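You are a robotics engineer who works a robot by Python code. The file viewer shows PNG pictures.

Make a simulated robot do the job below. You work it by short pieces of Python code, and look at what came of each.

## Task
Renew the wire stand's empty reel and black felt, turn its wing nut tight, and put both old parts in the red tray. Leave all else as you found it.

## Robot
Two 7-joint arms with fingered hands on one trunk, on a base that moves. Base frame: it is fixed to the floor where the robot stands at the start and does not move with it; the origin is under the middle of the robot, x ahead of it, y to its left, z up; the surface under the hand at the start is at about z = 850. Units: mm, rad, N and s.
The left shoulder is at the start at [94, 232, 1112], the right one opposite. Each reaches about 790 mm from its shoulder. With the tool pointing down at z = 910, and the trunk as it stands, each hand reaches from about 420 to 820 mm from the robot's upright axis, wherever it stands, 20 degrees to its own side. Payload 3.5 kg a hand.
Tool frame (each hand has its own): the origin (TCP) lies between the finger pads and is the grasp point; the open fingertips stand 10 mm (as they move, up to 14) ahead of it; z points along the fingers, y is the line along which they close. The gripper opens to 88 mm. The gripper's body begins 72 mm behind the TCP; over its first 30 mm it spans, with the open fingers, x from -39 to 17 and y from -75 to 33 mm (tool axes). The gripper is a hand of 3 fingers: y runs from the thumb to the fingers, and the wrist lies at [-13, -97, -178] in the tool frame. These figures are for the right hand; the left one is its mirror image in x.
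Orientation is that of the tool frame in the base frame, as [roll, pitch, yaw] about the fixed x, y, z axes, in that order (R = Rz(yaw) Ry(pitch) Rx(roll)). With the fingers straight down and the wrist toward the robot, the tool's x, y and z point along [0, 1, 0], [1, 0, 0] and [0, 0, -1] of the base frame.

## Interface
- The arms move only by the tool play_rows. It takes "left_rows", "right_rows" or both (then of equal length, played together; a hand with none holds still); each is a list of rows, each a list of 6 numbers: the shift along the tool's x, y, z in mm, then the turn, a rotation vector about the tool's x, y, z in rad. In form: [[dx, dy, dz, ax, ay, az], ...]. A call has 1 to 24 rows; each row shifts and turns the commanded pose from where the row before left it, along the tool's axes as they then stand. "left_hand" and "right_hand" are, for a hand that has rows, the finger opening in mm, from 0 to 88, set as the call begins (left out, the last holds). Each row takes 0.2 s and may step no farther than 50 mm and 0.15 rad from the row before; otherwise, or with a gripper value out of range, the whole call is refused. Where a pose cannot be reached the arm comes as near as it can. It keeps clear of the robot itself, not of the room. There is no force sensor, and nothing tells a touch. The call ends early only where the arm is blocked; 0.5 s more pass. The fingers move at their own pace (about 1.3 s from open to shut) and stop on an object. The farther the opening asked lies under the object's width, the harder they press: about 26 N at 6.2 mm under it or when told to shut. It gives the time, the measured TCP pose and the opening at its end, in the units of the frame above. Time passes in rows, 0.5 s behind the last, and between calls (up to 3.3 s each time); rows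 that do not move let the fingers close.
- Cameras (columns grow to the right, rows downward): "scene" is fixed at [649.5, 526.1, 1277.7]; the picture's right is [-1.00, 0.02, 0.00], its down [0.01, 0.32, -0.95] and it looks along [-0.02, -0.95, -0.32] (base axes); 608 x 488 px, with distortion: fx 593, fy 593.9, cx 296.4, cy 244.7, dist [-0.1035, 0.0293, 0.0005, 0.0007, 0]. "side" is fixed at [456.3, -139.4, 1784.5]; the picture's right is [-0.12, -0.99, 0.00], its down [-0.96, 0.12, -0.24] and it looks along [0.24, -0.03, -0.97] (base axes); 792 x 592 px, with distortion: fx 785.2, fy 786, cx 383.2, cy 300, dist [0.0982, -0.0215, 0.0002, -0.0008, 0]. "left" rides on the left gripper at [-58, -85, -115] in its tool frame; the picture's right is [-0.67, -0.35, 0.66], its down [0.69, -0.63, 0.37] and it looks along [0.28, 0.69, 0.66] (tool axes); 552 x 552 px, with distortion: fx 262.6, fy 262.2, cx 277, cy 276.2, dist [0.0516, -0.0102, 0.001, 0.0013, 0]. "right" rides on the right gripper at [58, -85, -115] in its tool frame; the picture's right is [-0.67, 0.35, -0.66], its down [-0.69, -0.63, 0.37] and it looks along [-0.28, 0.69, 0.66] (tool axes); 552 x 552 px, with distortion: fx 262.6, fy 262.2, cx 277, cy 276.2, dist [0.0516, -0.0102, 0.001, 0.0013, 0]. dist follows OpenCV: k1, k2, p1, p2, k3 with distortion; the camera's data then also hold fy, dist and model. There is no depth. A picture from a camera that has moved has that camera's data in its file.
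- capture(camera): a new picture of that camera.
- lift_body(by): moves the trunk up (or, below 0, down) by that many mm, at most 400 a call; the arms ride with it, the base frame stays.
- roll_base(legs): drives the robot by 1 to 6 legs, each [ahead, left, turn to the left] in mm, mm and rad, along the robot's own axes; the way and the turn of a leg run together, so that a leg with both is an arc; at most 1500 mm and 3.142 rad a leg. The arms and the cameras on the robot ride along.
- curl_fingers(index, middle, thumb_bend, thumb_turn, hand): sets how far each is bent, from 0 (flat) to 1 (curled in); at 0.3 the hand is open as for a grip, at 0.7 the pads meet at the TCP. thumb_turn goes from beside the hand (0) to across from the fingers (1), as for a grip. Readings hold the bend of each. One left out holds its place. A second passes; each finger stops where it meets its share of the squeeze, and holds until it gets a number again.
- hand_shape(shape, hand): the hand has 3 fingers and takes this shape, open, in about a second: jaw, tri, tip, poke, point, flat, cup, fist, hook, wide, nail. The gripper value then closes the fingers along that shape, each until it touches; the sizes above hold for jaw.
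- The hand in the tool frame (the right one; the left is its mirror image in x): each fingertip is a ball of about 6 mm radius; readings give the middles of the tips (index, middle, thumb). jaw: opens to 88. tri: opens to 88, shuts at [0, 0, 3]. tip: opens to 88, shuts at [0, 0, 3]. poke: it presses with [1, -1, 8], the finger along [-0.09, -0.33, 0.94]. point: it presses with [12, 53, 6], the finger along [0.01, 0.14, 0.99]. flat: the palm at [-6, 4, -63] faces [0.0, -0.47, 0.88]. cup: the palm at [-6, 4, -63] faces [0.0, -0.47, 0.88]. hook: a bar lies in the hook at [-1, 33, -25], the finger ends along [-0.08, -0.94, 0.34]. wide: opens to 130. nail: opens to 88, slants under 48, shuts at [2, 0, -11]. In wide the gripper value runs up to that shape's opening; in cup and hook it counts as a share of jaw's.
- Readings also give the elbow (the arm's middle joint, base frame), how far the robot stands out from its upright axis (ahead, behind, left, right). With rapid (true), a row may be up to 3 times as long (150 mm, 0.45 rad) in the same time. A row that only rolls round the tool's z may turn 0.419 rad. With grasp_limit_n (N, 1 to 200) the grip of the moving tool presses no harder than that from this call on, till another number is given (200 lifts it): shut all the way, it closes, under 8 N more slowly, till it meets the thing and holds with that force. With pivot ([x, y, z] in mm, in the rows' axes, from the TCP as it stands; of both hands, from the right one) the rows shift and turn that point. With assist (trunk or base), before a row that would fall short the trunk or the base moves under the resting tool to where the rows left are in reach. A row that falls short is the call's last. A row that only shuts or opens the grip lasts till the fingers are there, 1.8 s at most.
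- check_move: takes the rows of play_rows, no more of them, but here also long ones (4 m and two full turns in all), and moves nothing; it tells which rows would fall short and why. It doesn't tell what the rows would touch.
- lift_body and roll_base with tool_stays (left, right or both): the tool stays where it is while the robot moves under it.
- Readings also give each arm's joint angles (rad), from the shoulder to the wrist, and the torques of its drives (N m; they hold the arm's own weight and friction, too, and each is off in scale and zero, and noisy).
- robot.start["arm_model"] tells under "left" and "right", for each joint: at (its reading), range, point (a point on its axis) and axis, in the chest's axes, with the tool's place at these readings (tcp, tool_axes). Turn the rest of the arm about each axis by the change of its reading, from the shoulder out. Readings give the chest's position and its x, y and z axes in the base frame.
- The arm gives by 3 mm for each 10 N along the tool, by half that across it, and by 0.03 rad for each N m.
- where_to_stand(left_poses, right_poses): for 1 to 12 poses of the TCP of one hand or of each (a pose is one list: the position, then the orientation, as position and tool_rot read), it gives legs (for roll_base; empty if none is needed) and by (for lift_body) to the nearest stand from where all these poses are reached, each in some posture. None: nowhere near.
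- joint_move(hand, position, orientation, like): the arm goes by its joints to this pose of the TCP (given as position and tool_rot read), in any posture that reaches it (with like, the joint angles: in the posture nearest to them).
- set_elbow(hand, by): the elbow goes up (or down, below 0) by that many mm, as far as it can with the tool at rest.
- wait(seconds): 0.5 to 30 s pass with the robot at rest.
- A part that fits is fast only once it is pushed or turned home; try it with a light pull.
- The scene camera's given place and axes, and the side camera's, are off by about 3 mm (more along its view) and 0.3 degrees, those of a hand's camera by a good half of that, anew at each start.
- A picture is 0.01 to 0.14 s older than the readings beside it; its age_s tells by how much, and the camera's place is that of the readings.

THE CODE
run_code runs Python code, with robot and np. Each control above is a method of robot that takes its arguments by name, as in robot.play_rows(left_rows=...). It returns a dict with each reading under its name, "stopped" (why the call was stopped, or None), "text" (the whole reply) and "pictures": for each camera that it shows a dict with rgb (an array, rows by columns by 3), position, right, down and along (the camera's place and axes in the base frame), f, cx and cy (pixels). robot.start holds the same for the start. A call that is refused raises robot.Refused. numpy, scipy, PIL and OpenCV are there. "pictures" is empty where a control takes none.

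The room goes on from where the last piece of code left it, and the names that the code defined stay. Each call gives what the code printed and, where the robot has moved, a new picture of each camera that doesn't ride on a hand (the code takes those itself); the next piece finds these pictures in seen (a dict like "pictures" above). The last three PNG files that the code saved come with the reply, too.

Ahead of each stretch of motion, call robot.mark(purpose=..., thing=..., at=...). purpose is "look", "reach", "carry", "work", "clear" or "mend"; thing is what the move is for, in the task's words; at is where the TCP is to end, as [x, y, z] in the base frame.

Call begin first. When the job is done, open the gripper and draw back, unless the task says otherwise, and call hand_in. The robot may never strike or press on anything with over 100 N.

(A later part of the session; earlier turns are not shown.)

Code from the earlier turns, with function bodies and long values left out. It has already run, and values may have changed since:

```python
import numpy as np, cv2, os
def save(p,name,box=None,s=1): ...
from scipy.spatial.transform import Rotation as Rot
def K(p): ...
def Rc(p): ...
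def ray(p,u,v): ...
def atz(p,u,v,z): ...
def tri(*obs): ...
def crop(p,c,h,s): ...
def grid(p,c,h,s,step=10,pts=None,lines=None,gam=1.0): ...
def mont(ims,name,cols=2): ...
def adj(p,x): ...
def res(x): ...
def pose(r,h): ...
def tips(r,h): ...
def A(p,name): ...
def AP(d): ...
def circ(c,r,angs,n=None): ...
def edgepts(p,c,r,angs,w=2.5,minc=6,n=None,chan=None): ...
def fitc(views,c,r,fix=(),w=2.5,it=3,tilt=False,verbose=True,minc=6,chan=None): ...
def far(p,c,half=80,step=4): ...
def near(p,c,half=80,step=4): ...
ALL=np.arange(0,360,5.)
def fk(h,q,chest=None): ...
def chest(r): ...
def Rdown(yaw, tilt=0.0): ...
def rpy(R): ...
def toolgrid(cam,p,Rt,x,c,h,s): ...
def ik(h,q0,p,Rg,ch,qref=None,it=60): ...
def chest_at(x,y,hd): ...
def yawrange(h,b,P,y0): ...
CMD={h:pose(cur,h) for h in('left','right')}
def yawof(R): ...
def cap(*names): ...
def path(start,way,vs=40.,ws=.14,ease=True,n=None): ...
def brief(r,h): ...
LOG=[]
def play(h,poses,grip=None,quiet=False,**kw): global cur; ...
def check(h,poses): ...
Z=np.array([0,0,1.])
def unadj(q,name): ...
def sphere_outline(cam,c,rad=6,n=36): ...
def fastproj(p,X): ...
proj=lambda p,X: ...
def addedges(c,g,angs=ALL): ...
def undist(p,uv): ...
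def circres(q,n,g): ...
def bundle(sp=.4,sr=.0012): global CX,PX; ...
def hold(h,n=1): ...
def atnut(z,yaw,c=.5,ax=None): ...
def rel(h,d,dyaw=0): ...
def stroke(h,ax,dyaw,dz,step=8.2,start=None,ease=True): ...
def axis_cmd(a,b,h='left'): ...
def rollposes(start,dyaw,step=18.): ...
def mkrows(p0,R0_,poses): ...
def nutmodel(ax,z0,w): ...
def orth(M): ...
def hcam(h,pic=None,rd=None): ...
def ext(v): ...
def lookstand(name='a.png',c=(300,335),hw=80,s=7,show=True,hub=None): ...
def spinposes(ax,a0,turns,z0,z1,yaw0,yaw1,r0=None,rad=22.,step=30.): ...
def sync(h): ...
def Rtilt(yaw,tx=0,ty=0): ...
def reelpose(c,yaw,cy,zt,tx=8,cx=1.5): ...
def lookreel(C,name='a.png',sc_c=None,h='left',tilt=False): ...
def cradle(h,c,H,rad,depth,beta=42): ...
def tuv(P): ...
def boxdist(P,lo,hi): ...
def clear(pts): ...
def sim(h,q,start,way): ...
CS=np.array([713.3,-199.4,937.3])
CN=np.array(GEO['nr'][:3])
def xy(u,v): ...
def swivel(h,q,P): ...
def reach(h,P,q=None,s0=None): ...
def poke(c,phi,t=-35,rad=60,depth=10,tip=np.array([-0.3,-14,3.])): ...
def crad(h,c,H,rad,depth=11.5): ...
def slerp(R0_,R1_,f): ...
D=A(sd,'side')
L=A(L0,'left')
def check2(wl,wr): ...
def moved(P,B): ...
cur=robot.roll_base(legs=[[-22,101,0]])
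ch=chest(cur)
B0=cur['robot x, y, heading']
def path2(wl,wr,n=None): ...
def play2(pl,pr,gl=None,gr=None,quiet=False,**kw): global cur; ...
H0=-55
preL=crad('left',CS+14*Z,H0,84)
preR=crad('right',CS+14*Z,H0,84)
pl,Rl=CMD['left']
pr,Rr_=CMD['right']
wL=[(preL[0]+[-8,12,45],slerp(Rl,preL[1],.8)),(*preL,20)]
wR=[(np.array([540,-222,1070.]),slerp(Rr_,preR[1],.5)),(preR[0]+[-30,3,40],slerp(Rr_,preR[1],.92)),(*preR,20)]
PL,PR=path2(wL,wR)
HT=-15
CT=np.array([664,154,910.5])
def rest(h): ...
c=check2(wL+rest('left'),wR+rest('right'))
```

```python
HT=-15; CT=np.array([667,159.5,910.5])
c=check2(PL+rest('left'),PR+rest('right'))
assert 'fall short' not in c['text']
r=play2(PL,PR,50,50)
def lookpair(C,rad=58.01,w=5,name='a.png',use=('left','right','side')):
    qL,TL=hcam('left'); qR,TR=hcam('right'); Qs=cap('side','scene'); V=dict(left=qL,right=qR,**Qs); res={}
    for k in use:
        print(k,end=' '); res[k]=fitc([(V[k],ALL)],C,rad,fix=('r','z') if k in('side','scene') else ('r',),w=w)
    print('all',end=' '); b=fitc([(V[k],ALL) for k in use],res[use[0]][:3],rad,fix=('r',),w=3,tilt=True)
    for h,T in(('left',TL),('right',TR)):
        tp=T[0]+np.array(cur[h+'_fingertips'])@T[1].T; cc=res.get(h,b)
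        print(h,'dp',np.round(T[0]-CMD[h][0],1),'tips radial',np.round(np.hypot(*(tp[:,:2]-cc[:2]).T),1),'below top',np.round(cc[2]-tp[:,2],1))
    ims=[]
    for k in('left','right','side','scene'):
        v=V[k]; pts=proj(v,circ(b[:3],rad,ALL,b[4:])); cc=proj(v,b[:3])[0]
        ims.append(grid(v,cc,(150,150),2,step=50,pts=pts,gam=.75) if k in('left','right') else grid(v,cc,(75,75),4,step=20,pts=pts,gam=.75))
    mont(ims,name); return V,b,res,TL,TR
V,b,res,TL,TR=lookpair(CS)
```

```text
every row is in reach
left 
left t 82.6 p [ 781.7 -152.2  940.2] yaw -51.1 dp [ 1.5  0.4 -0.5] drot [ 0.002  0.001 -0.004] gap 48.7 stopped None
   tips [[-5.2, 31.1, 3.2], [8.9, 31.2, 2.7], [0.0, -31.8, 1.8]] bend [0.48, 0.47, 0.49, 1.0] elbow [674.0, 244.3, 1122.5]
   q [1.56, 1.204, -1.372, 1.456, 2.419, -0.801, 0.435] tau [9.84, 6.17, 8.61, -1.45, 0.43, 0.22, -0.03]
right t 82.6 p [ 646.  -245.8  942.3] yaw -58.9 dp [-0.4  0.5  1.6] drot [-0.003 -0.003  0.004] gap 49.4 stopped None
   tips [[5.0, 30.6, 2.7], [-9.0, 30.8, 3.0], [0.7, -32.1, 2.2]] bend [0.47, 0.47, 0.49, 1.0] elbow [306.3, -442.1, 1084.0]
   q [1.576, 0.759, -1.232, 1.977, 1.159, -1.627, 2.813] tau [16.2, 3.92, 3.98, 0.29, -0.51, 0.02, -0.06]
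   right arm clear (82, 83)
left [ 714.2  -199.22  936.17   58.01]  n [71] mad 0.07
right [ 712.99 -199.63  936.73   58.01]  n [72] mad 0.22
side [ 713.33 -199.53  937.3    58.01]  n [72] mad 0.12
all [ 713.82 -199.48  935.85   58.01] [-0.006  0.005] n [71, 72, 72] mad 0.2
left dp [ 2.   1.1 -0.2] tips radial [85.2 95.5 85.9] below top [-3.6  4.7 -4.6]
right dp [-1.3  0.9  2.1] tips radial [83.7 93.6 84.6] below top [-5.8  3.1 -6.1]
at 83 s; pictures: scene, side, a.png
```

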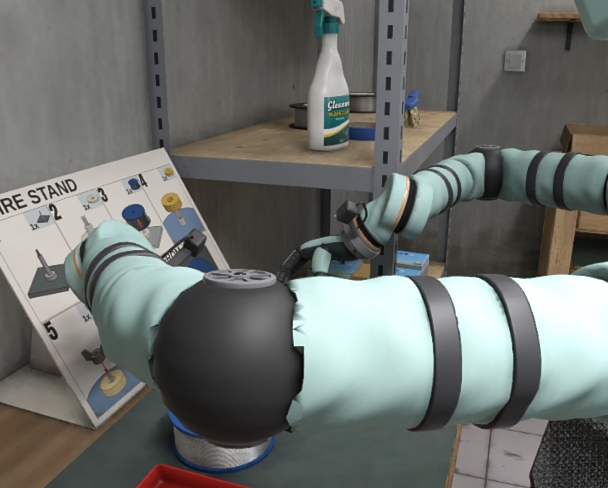

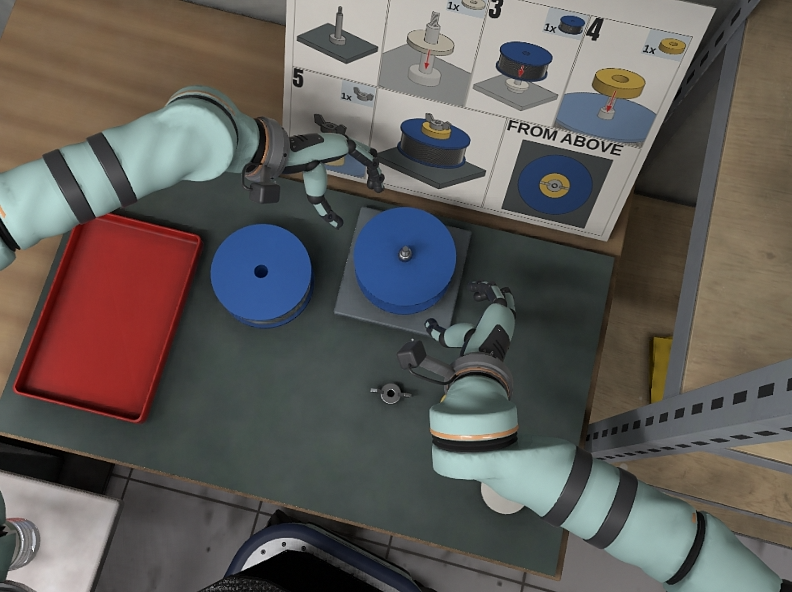

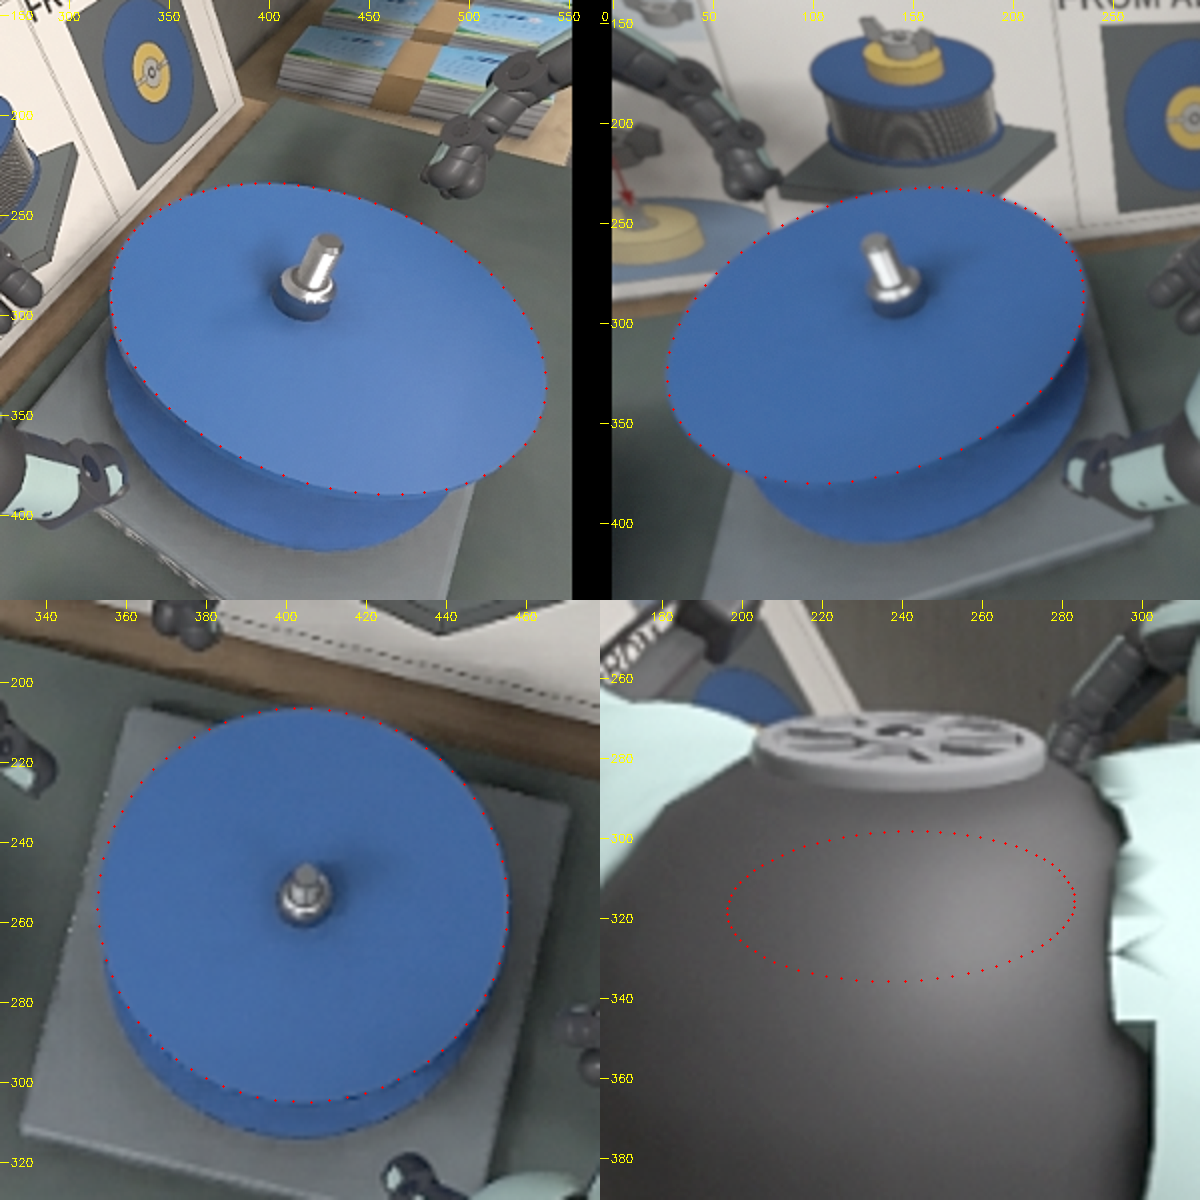

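```python
def syncpair(C):
    for h,T in(('left',TL),('right',TR)): CMD[h]=(T[0]-(res[h][:3]-C),T[1])
syncpair(CS); DEP=12.5
W={h:[(*crad(h,CS,H0,69,DEP),10),(*crad(h,CS,H0,56,DEP),4)] for h in('left','right')}
r=play2(*path2(W['left'],W['right']))
V,b,res,TL,TR=lookpair(CS)
```

```text
left t 84.7 p [ 754.8 -170.6  924.4] yaw -50.9 dp [ 0.4  0.1 -1.3] drot [-0.007 -0.006 -0.   ] gap 48.9 stopped None
   tips [[-5.2, 31.1, 3.2], [8.9, 31.2, 2.7], [0.0, -31.8, 1.8]] bend [0.48, 0.47, 0.49, 1.0] elbow [675.2, 235.5, 1122.5]
   q [1.602, 1.19, -1.461, 1.555, 2.318, -0.656, 0.496] tau [9.59, 4.69, 9.72, -0.8, 0.52, 0.39, -0.02]
right t 84.7 p [ 672.9 -228.8  925.5] yaw -59.5 dp [ 0.7 -0.6 -0.2] drot [ 0.006 -0.    -0.007] gap 49.4 stopped None
   tips [[5.0, 30.6, 2.7], [-9.0, 30.8, 3.0], [0.7, -32.1, 2.2]] bend [0.47, 0.47, 0.49, 1.0] elbow [328.6, -425.8, 1066.8]
   q [1.578, 0.649, -1.246, 1.859, 1.119, -1.613, 2.808] tau [16.82, 4.11, 4.2, 0.88, -0.76, 0.03, 0.0]
   right arm clear (74, 75)
left [ 713.87 -200.17  937.51   58.01]  n [70] mad 0.2
right [ 713.32 -201.04  936.34   58.01]  n [68] mad 0.27
side [ 713.57 -200.01  937.3    58.01]  n [71] mad 0.07
all [ 713.78 -200.27  937.13   58.01] [0.005 0.004] n [70, 49, 71] mad 0.25
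left dp [ 0.5 -0.4 -0.9] tips radial [55.9 65.2 56.8] below top [13.2 21.4 12.9]
right dp [-0.2 -0.6 -0.7] tips radial [55.3 64.2 55.9] below top [11.8 20.7 10.9]
at 85 s; pictures: scene, side, a.png
```

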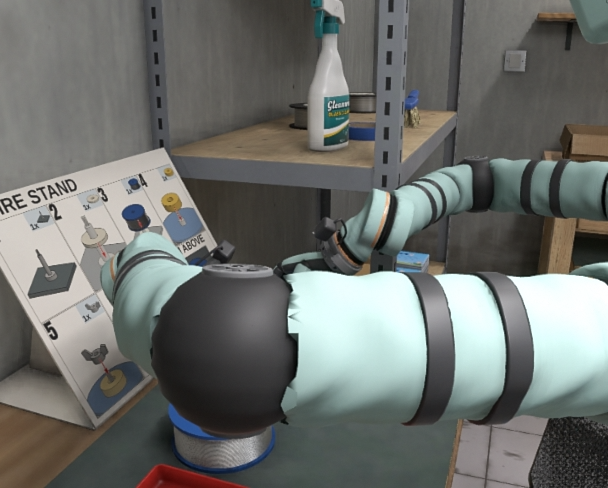

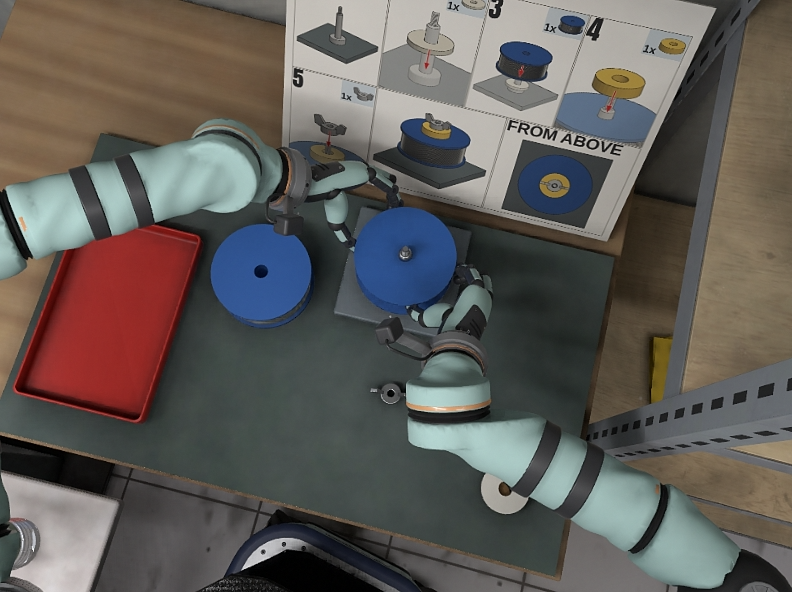

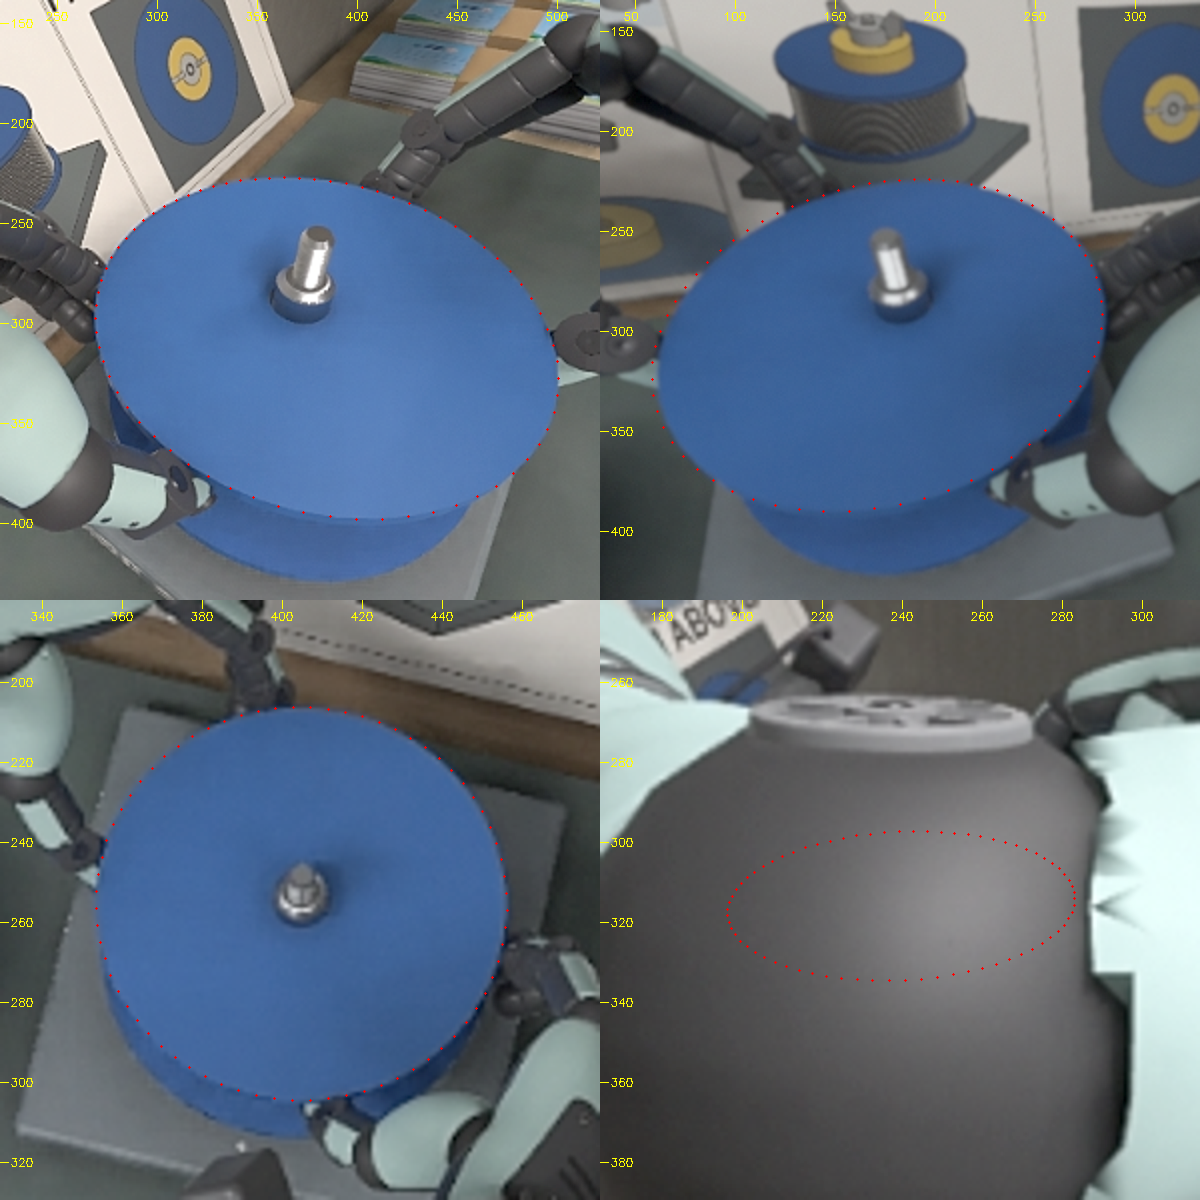

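```python
robot.mark(purpose='carry',thing='empty reel',at=[680,207,899])
RAD=54.3
W={h:[(*crad(h,CS,H0,RAD,DEP),2),(*crad(h,CS+15*Z,H0,RAD,DEP),5)] for h in('left','right')}
r=play2(*path2(W['left'],W['right']))
V,b,res,TL,TR=lookpair(CS+14*Z)
```

```text
left t 86.3 p [ 753.8 -171.5  940.6] yaw -50.9 dp [ 1.1  0.4 -0.1] drot [-0.007 -0.004 -0.001] gap 32.7 stopped None
   tips [[-4.6, 18.9, 3.0], [8.5, 21.8, 2.0], [0.0, -16.9, 0.5]] bend [0.59, 0.56, 0.57, 1.0] elbow [676.5, 239.9, 1131.1]
   q [1.632, 1.203, -1.457, 1.567, 2.321, -0.679, 0.531] tau [9.88, 3.9, 9.32, -0.11, 0.63, 0.29, 0.0]
right t 86.3 p [ 674.8 -226.6  941.3] yaw -59.3 dp [0.9 0.4 0.6] drot [ 0.005 -0.002 -0.004] gap 39.9 stopped None
   tips [[4.5, 26.3, 2.4], [-8.9, 28.4, 2.6], [-0.3, -24.0, 2.0]] bend [0.52, 0.5, 0.52, 1.0] elbow [333.3, -426.5, 1076.5]
   q [1.602, 0.653, -1.227, 1.857, 1.159, -1.63, 2.801] tau [17.67, 2.76, 4.21, 0.29, -0.78, 0.11, 0.0]
   right arm clear (73, 74)
left [ 713.73 -200.1   954.14   58.01]  n [29] mad 0.21
right [ 712.62 -199.59  957.39   58.01]  n [70] mad 0.42
side [ 715.38 -200.89  951.3    58.01]  n [72] mad 0.34
all [ 713.66 -200.16  955.73   58.01] [-0.026  0.008] n [46, 56, 71] mad 0.26
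left dp [ 1.3 -0.1 -0.7] tips radial [48.9 59.9 50.5] below top [14.3 21.7 13.8]
right dp [ 0.4  0.3 -0.3] tips radial [51.5 61.1 50.1] below top [17.4 25.9 17.5]
at 86 s; pictures: scene, side, a.png
```

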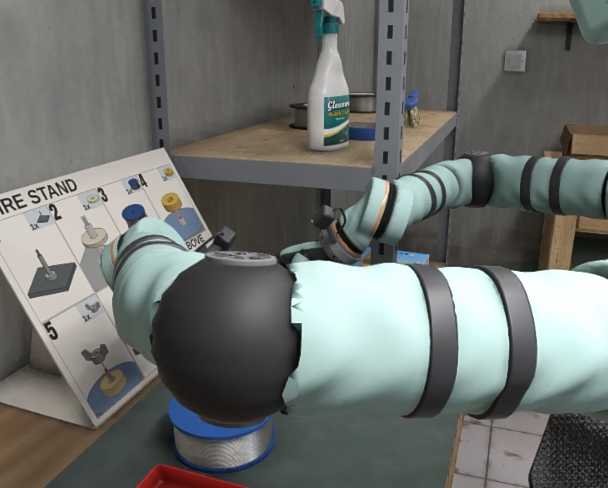

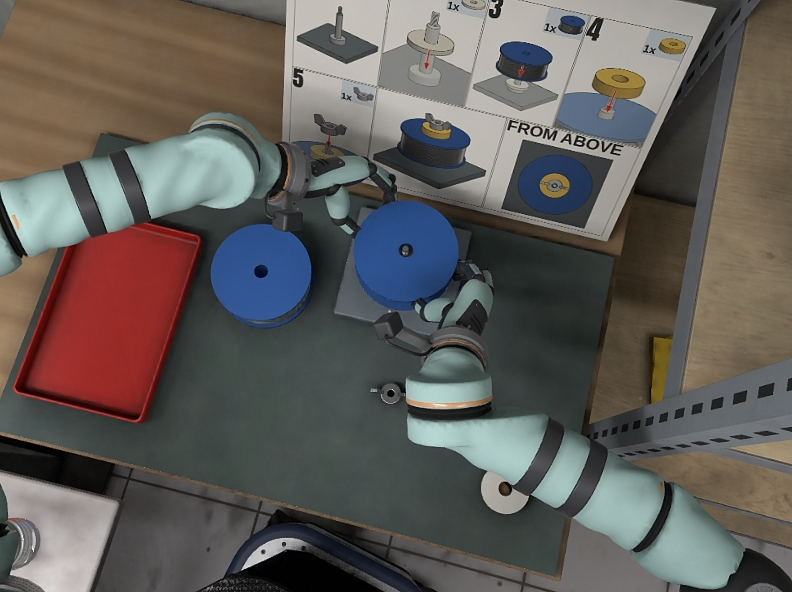

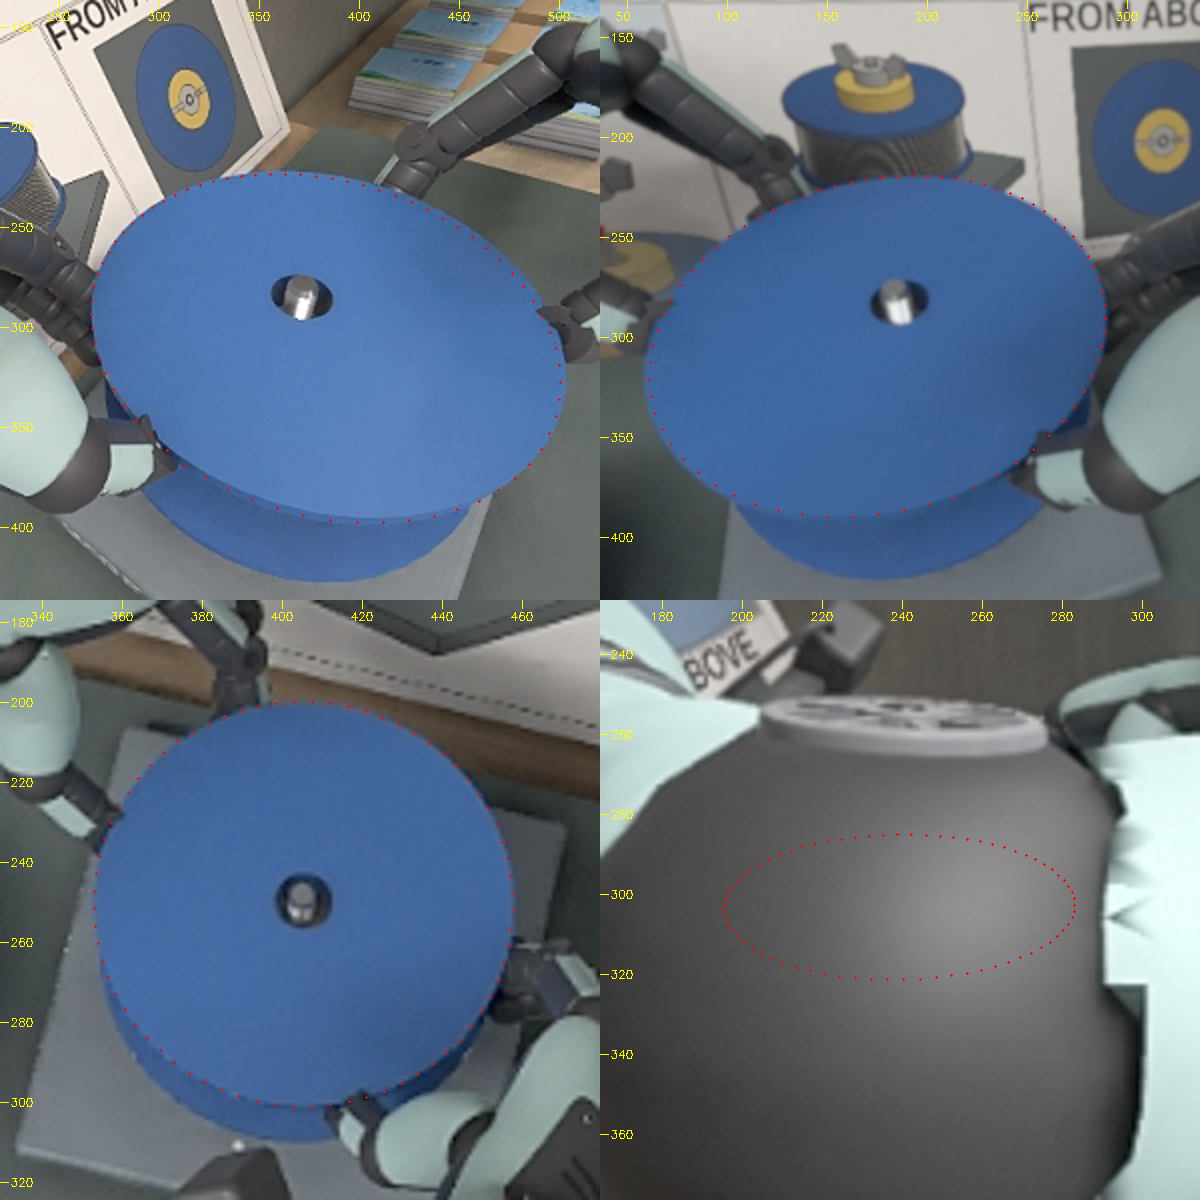

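```python
W={h:[(*crad(h,CS+84*Z,H0,RAD,DEP),10)] for h in('left','right')}
r=play2(*path2(W['left'],W['right']))
V,b,res,TL,TR=lookpair(CS+88*Z,w=7)
```

```text
left t 88.4 p [ 752.1 -170.6 1010.7] yaw -50.9 dp [-0.6  1.3  1. ] drot [-0.007 -0.005 -0.001] gap 30.7 stopped None
   tips [[-5.8, 20.6, 2.7], [9.2, 20.6, 2.5], [0.9, -22.0, 2.6]] bend [0.58, 0.57, 0.54, 1.0] elbow [669.0, 238.8, 1163.6]
   q [1.756, 1.239, -1.445, 1.559, 2.393, -0.817, 0.627] tau [9.91, 4.39, 9.42, -0.05, 0.67, 0.37, -0.01]
right t 88.4 p [ 673.2 -226.8 1008.4] yaw -59.2 dp [-0.7  0.2 -1.3] drot [ 0.004  0.001 -0.002] gap 49.9 stopped None
   tips [[5.4, 29.9, 3.1], [-8.3, 30.3, 4.7], [-0.1, -32.9, 2.0]] bend [0.48, 0.47, 0.47, 0.99] elbow [334.9, -422.5, 1117.1]
   q [1.716, 0.682, -1.152, 1.845, 1.34, -1.703, 2.773] tau [17.6, 4.49, 4.2, 0.08, -0.81, 0.05, 0.06]
   right arm clear (74, 79)
left [ 711.23 -197.75 1025.61   58.01]  n [58] mad 0.32
right [ 709.71 -197.64 1026.31   58.01]  n [65] mad 0.59
side [ 710.84 -197.3  1025.3    58.01]  n [68] mad 0.24
all [ 710.35 -197.6  1025.71   58.01] [-0.007 -0.006] n [66, 61, 68] mad 0.37
left dp [-0.5  0.9 -0.5] tips radial [49.6 60.  50.7] below top [15.7 24.8 18.1]
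right dp [-0.4 -0.5 -0.9] tips radial [54.6 62.1 52. ] below top [18.1 27.9 17.5]
at 88 s; pictures: scene, side, a.png
```

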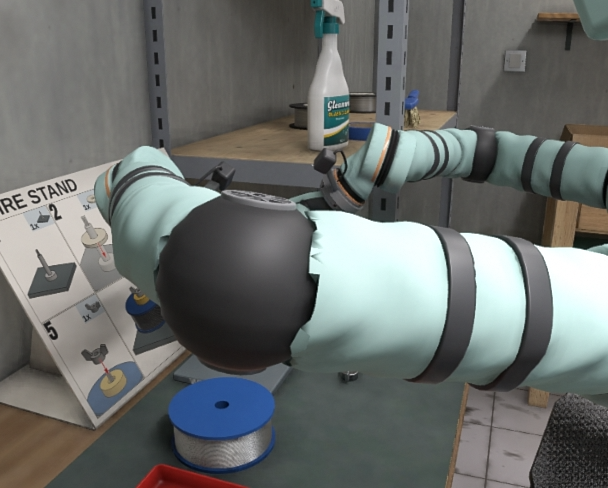

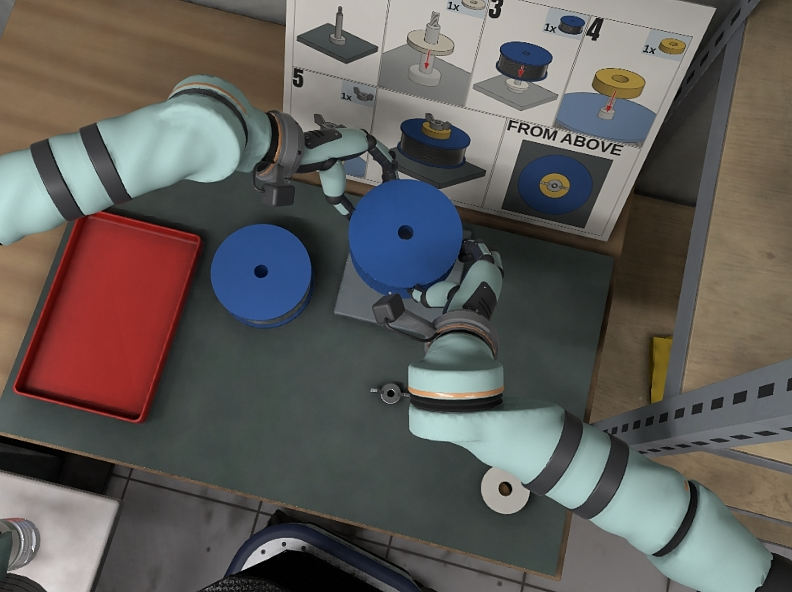

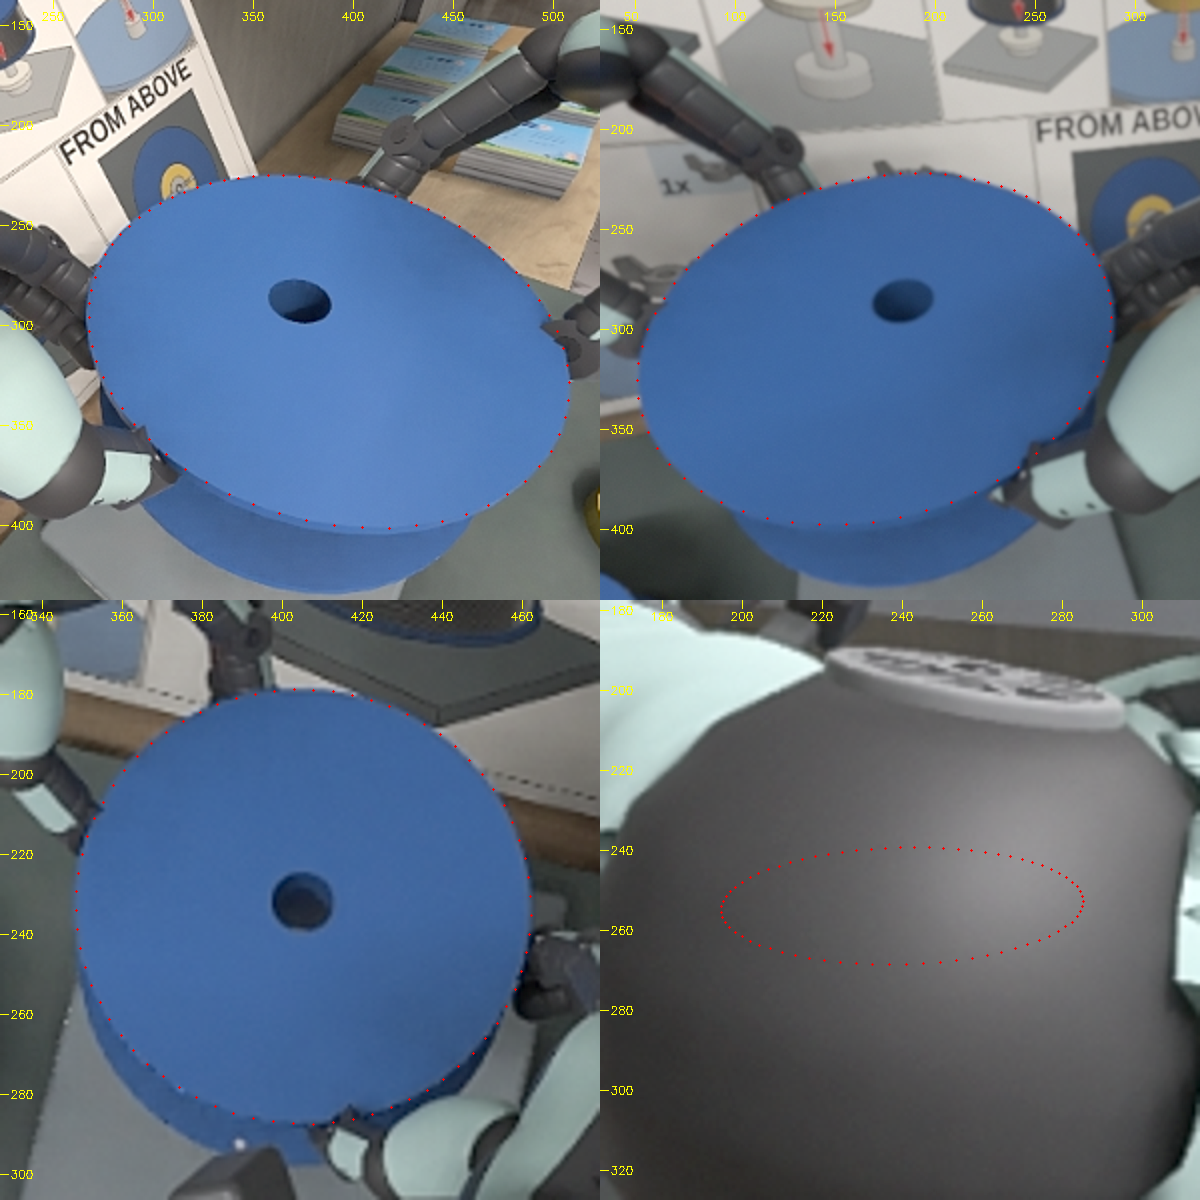

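```python
def pairpath(s0,way,dep=None):
    """states (c,H,rad); way items (c,H,rad,speed)"""
    S_=[np.r_[s0[0],s0[1],s0[2]]]+[np.r_[w[0],w[1],w[2]] for w in way]
    d=[max(np.linalg.norm((S_[i+1]-S_[i])[:3])/way[i][3],abs(S_[i+1][3]-S_[i][3])/5,abs(S_[i+1][4]-S_[i][4])/way[i][3],1e-6) for i in range(len(way))]
    T=np.r_[0,np.cumsum(d)]; n=int(np.ceil(T[-1]+1)); w=np.ones(n)
    if n>=3: w[0]=w[-1]=.5
    ts=np.cumsum(w)/w.sum()*T[-1]; S_=np.array(S_); out={'left':[],'right':[]}
    for t in ts:
        s=np.array([np.interp(t,T,S_[:,k]) for k in range(5)])
        for h in out: out[h].append(crad(h,s[:3],s[3],s[4],DEP if dep is None else dep))
    return out['left'],out['right']
cT=np.array([670,158.7,0])
s0=(CS+84*Z,H0,RAD)
way=[(np.array([706,-160,1021.]),-53,RAD,20),(np.array([685,40,1010.]),-30,RAD,28),(cT+[2,-20,985],-17,RAD,25),(cT+965*Z,HT,RAD,20),(cT+940*Z,HT,RAD,14)]
PL,PR=pairpath(s0,way); print(len(PL))
q=np.array(cur['right_joint angles']); cl=[]
for P in PR:
    q,e,pts=ik('right',q,*P,ch); cl.append(clear(pts)[0])
print(cl)
c=check2(PL,PR); assert 'fall short' not in c['text'] and min(cl)>65
r=play2(PL,PR)
V,b,res,TL,TR=lookpair(np.array([667,159.5,944.4]),w=7,use=('left','right'))
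print('in tray axes',(b[:2]-[703.6,146])@np.array([[0.933,0.361],[-0.361,0.933]]))
```

```text
18
[76, 80, 84, 86, 87, 87, 87, 87, 88, 93, 99, 108, 119, 132, 143, 149, 150, 150]
every row is in reach
left 
left t 93.0 p [681.4 205.6 927.7] yaw -10.6 dp [-1.1  0.5 -0.7] drot [-0.001 -0.007  0.005] gap 51.6 stopped None
   tips [[-4.7, 31.1, 3.5], [9.3, 31.1, 2.9], [-0.5, -31.8, 3.0]] bend [0.47, 0.47, 0.46, 1.0] elbow [390.0, 479.4, 1183.6]
   q [1.648, 2.534, -1.95, 2.349, 2.225, -0.384, 0.386] tau [-0.87, 1.44, 7.46, 0.1, 0.45, 0.26, -0.02]
right t 93.0 p [659.3 113.8 928. ] yaw -19.5 dp [ 1.7  1.5 -0.4] drot [ 0.005  0.005 -0.007] gap 50.2 stopped None
   tips [[6.1, 30.8, 2.6], [-8.3, 30.3, 4.7], [0.2, -31.8, 2.9]] bend [0.47, 0.47, 0.46, 0.99] elbow [423.0, -238.1, 1081.3]
   q [1.81, -0.019, -1.316, 1.484, 1.096, -1.253, 2.435] tau [14.73, 3.81, 4.3, 0.7, -0.56, 0.2, 0.01]
   right arm clear (153, 155)
left [668.6  159.11 941.33  58.01]  n [37] mad 0.66
right [668.25 159.29 943.32  58.01]  n [31] mad 0.32
all [668.29 159.96 941.24  58.01] [0.078 0.027] n [62, 48] mad 0.44
left dp [-1.  -0.1 -1.4] tips radial [54.6 63.6 53. ] below top [15.4 23.5 15.1]
right dp [ 1.3  0.3 -0.3] tips radial [55.5 62.6 51.8] below top [15.1 25.6 15.7]
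in tray axes [-37.978   0.277]
at 93 s; pictures: scene, side, a.png
```

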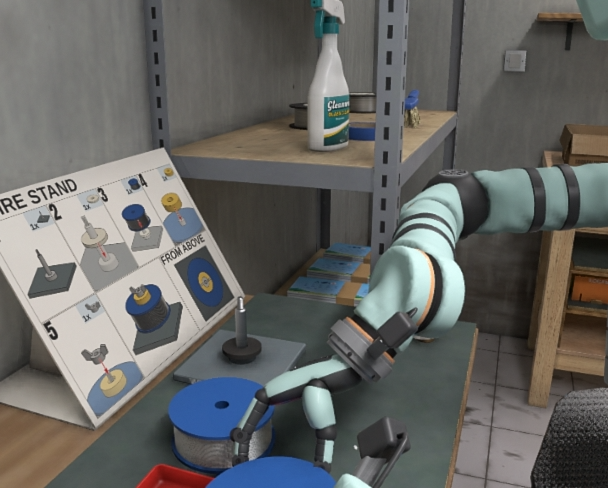

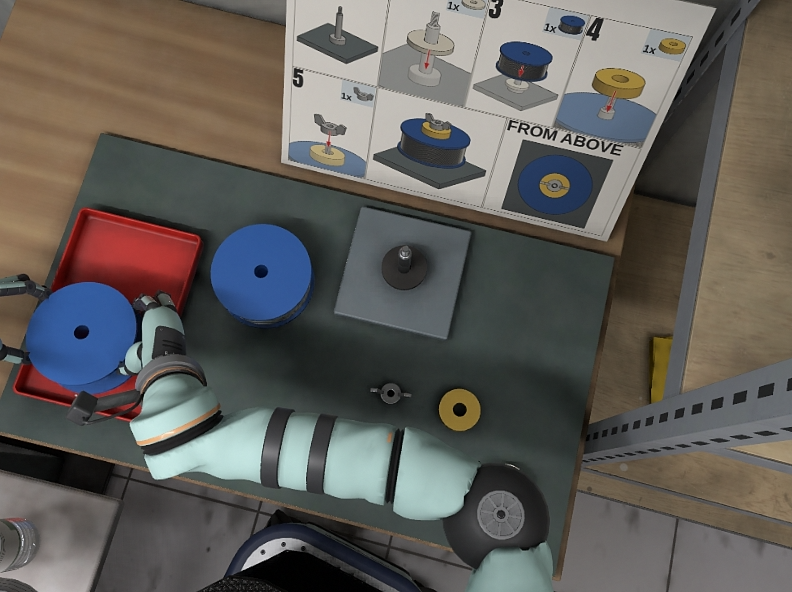

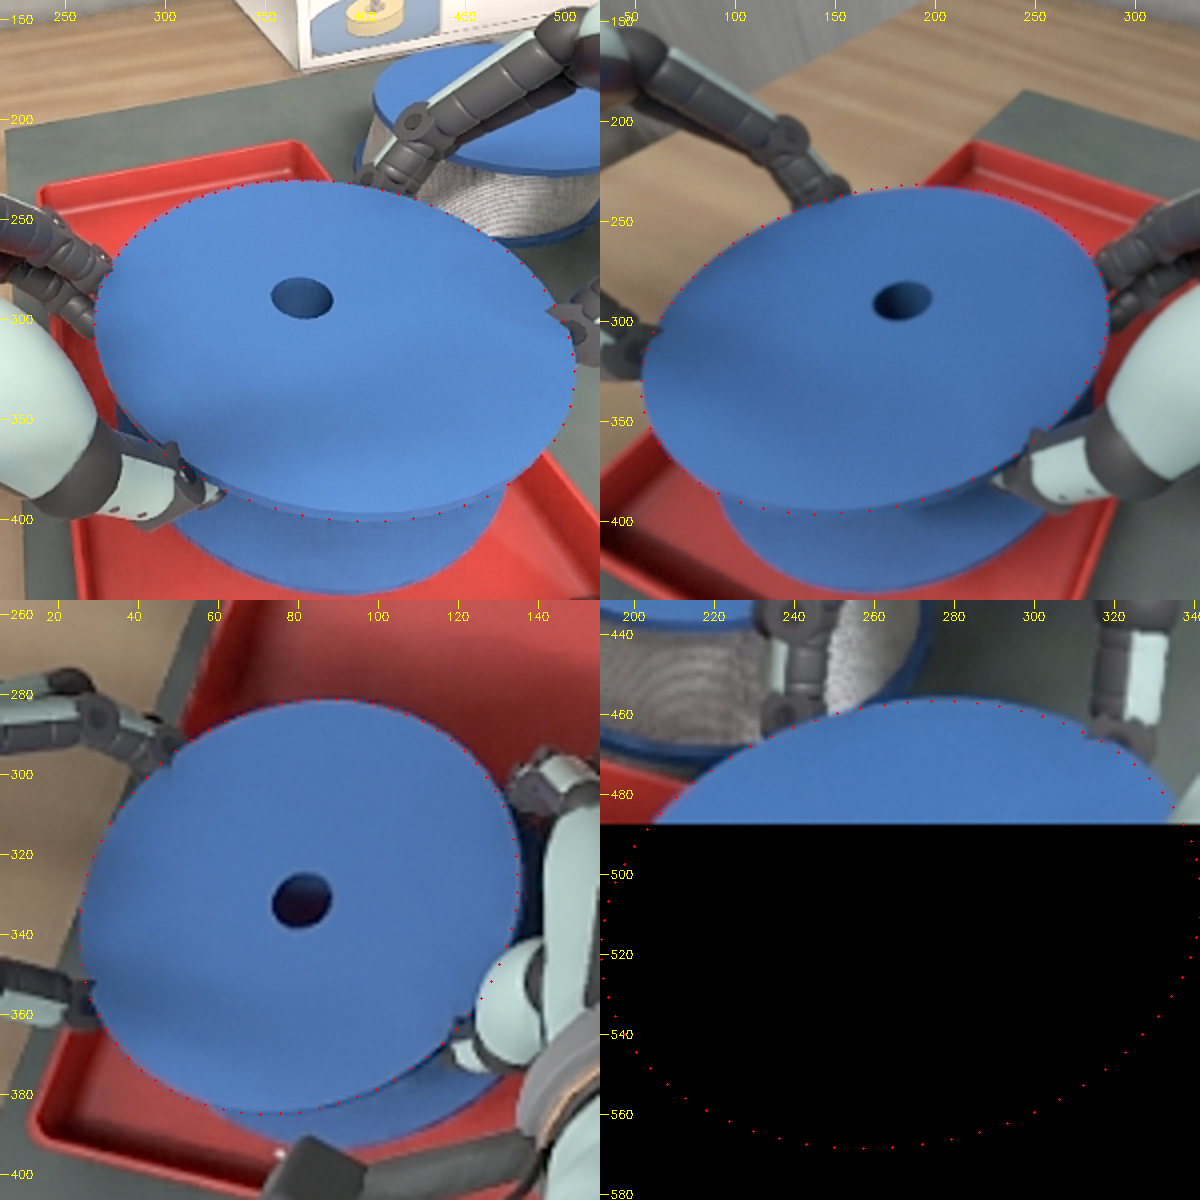

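```python
s0=(cT+940*Z,HT,RAD)
r=play2(*pairpath(s0,[(cT+[1,-.4,918],HT,RAD,10),(cT+[1.5,-.6,908],HT,RAD,4)]),quiet=True)
robot.mark(purpose='clear',thing='empty reel',at=[685,220,940])
r=play2(hold('left',3),hold('right',3),88,88)
V,b,res,TL,TR=lookpair(np.array([667,160,910.5]),w=7,use=('left','right'))
print('in tray axes',(b[:2]-[703.6,146])@np.array([[0.933,0.361],[-0.361,0.933]]))
S=V['scene'];D=V['side']
bf=fitc([(S,ALL),(D,ALL)],(713.3,-199.4,891.6),27.2,w=3)
mont([grid(S,(240,330),(45,45),7,gam=.6,pts=proj(S,circ(bf[:3],bf[3],ALL))),grid(D,(405,262),(45,45),7,gam=.6,pts=proj(D,circ(bf[:3],bf[3],ALL)))],'b.png')
```

```text
left t 96.2 p [682.8 204.4 895.6] yaw -10.6 dp [-1.2 -0.1 -0.8] drot [-0.001 -0.007  0.005] gap 90.0 stopped None
   tips [[-4.4, 48.9, 2.4], [8.6, 49.8, 3.5], [-0.6, -51.2, 0.6]] bend [0.31, 0.3, 0.35, 0.97] elbow [407.3, 476.5, 1181.9]
   q [1.679, 2.471, -2.089, 2.323, 2.171, -0.272, 0.307] tau [-0.87, 0.98, 6.84, -0.22, 0.27, 0.3, -0.01]
right t 96.2 p [662.8 112.1 898. ] yaw -19.5 dp [3.7 0.4 1.6] drot [ 0.005  0.005 -0.007] gap 81.6 stopped None
   tips [[4.4, 48.3, 2.6], [-8.9, 49.4, 3.9], [0.1, -51.0, 0.8]] bend [0.31, 0.3, 0.34, 0.97] elbow [422.5, -234.7, 1073.7]
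   q [1.81, -0.03, -1.414, 1.457, 1.037, -1.159, 2.477] tau [14.53, 3.59, 3.91, 0.42, -0.46, 0.03, -0.04]
   right arm clear (156, 158)
left [665.43 161.27 911.39  58.01]  n [67] mad 0.11
right [666.27 160.74 910.74  58.01]  n [68] mad 0.2
all [665.52 160.87 910.88  58.01] [-0.008  0.006] n [69, 58] mad 0.21
left dp [-1.2 -0.2 -0.9] tips radial [70.8 77.1 61.3] below top [17.  25.9 14. ]
right dp [2.1 0.5 1.4] tips radial [73.3 79.7 61.3] below top [14.8 24.  10.8]
in tray axes [-40.897   0.13 ]
[ 712.62 -200.11  891.11   27.47]  n [66, 68] mad 0.22
at 96 s; pictures: scene, side, a.png, b.png
```

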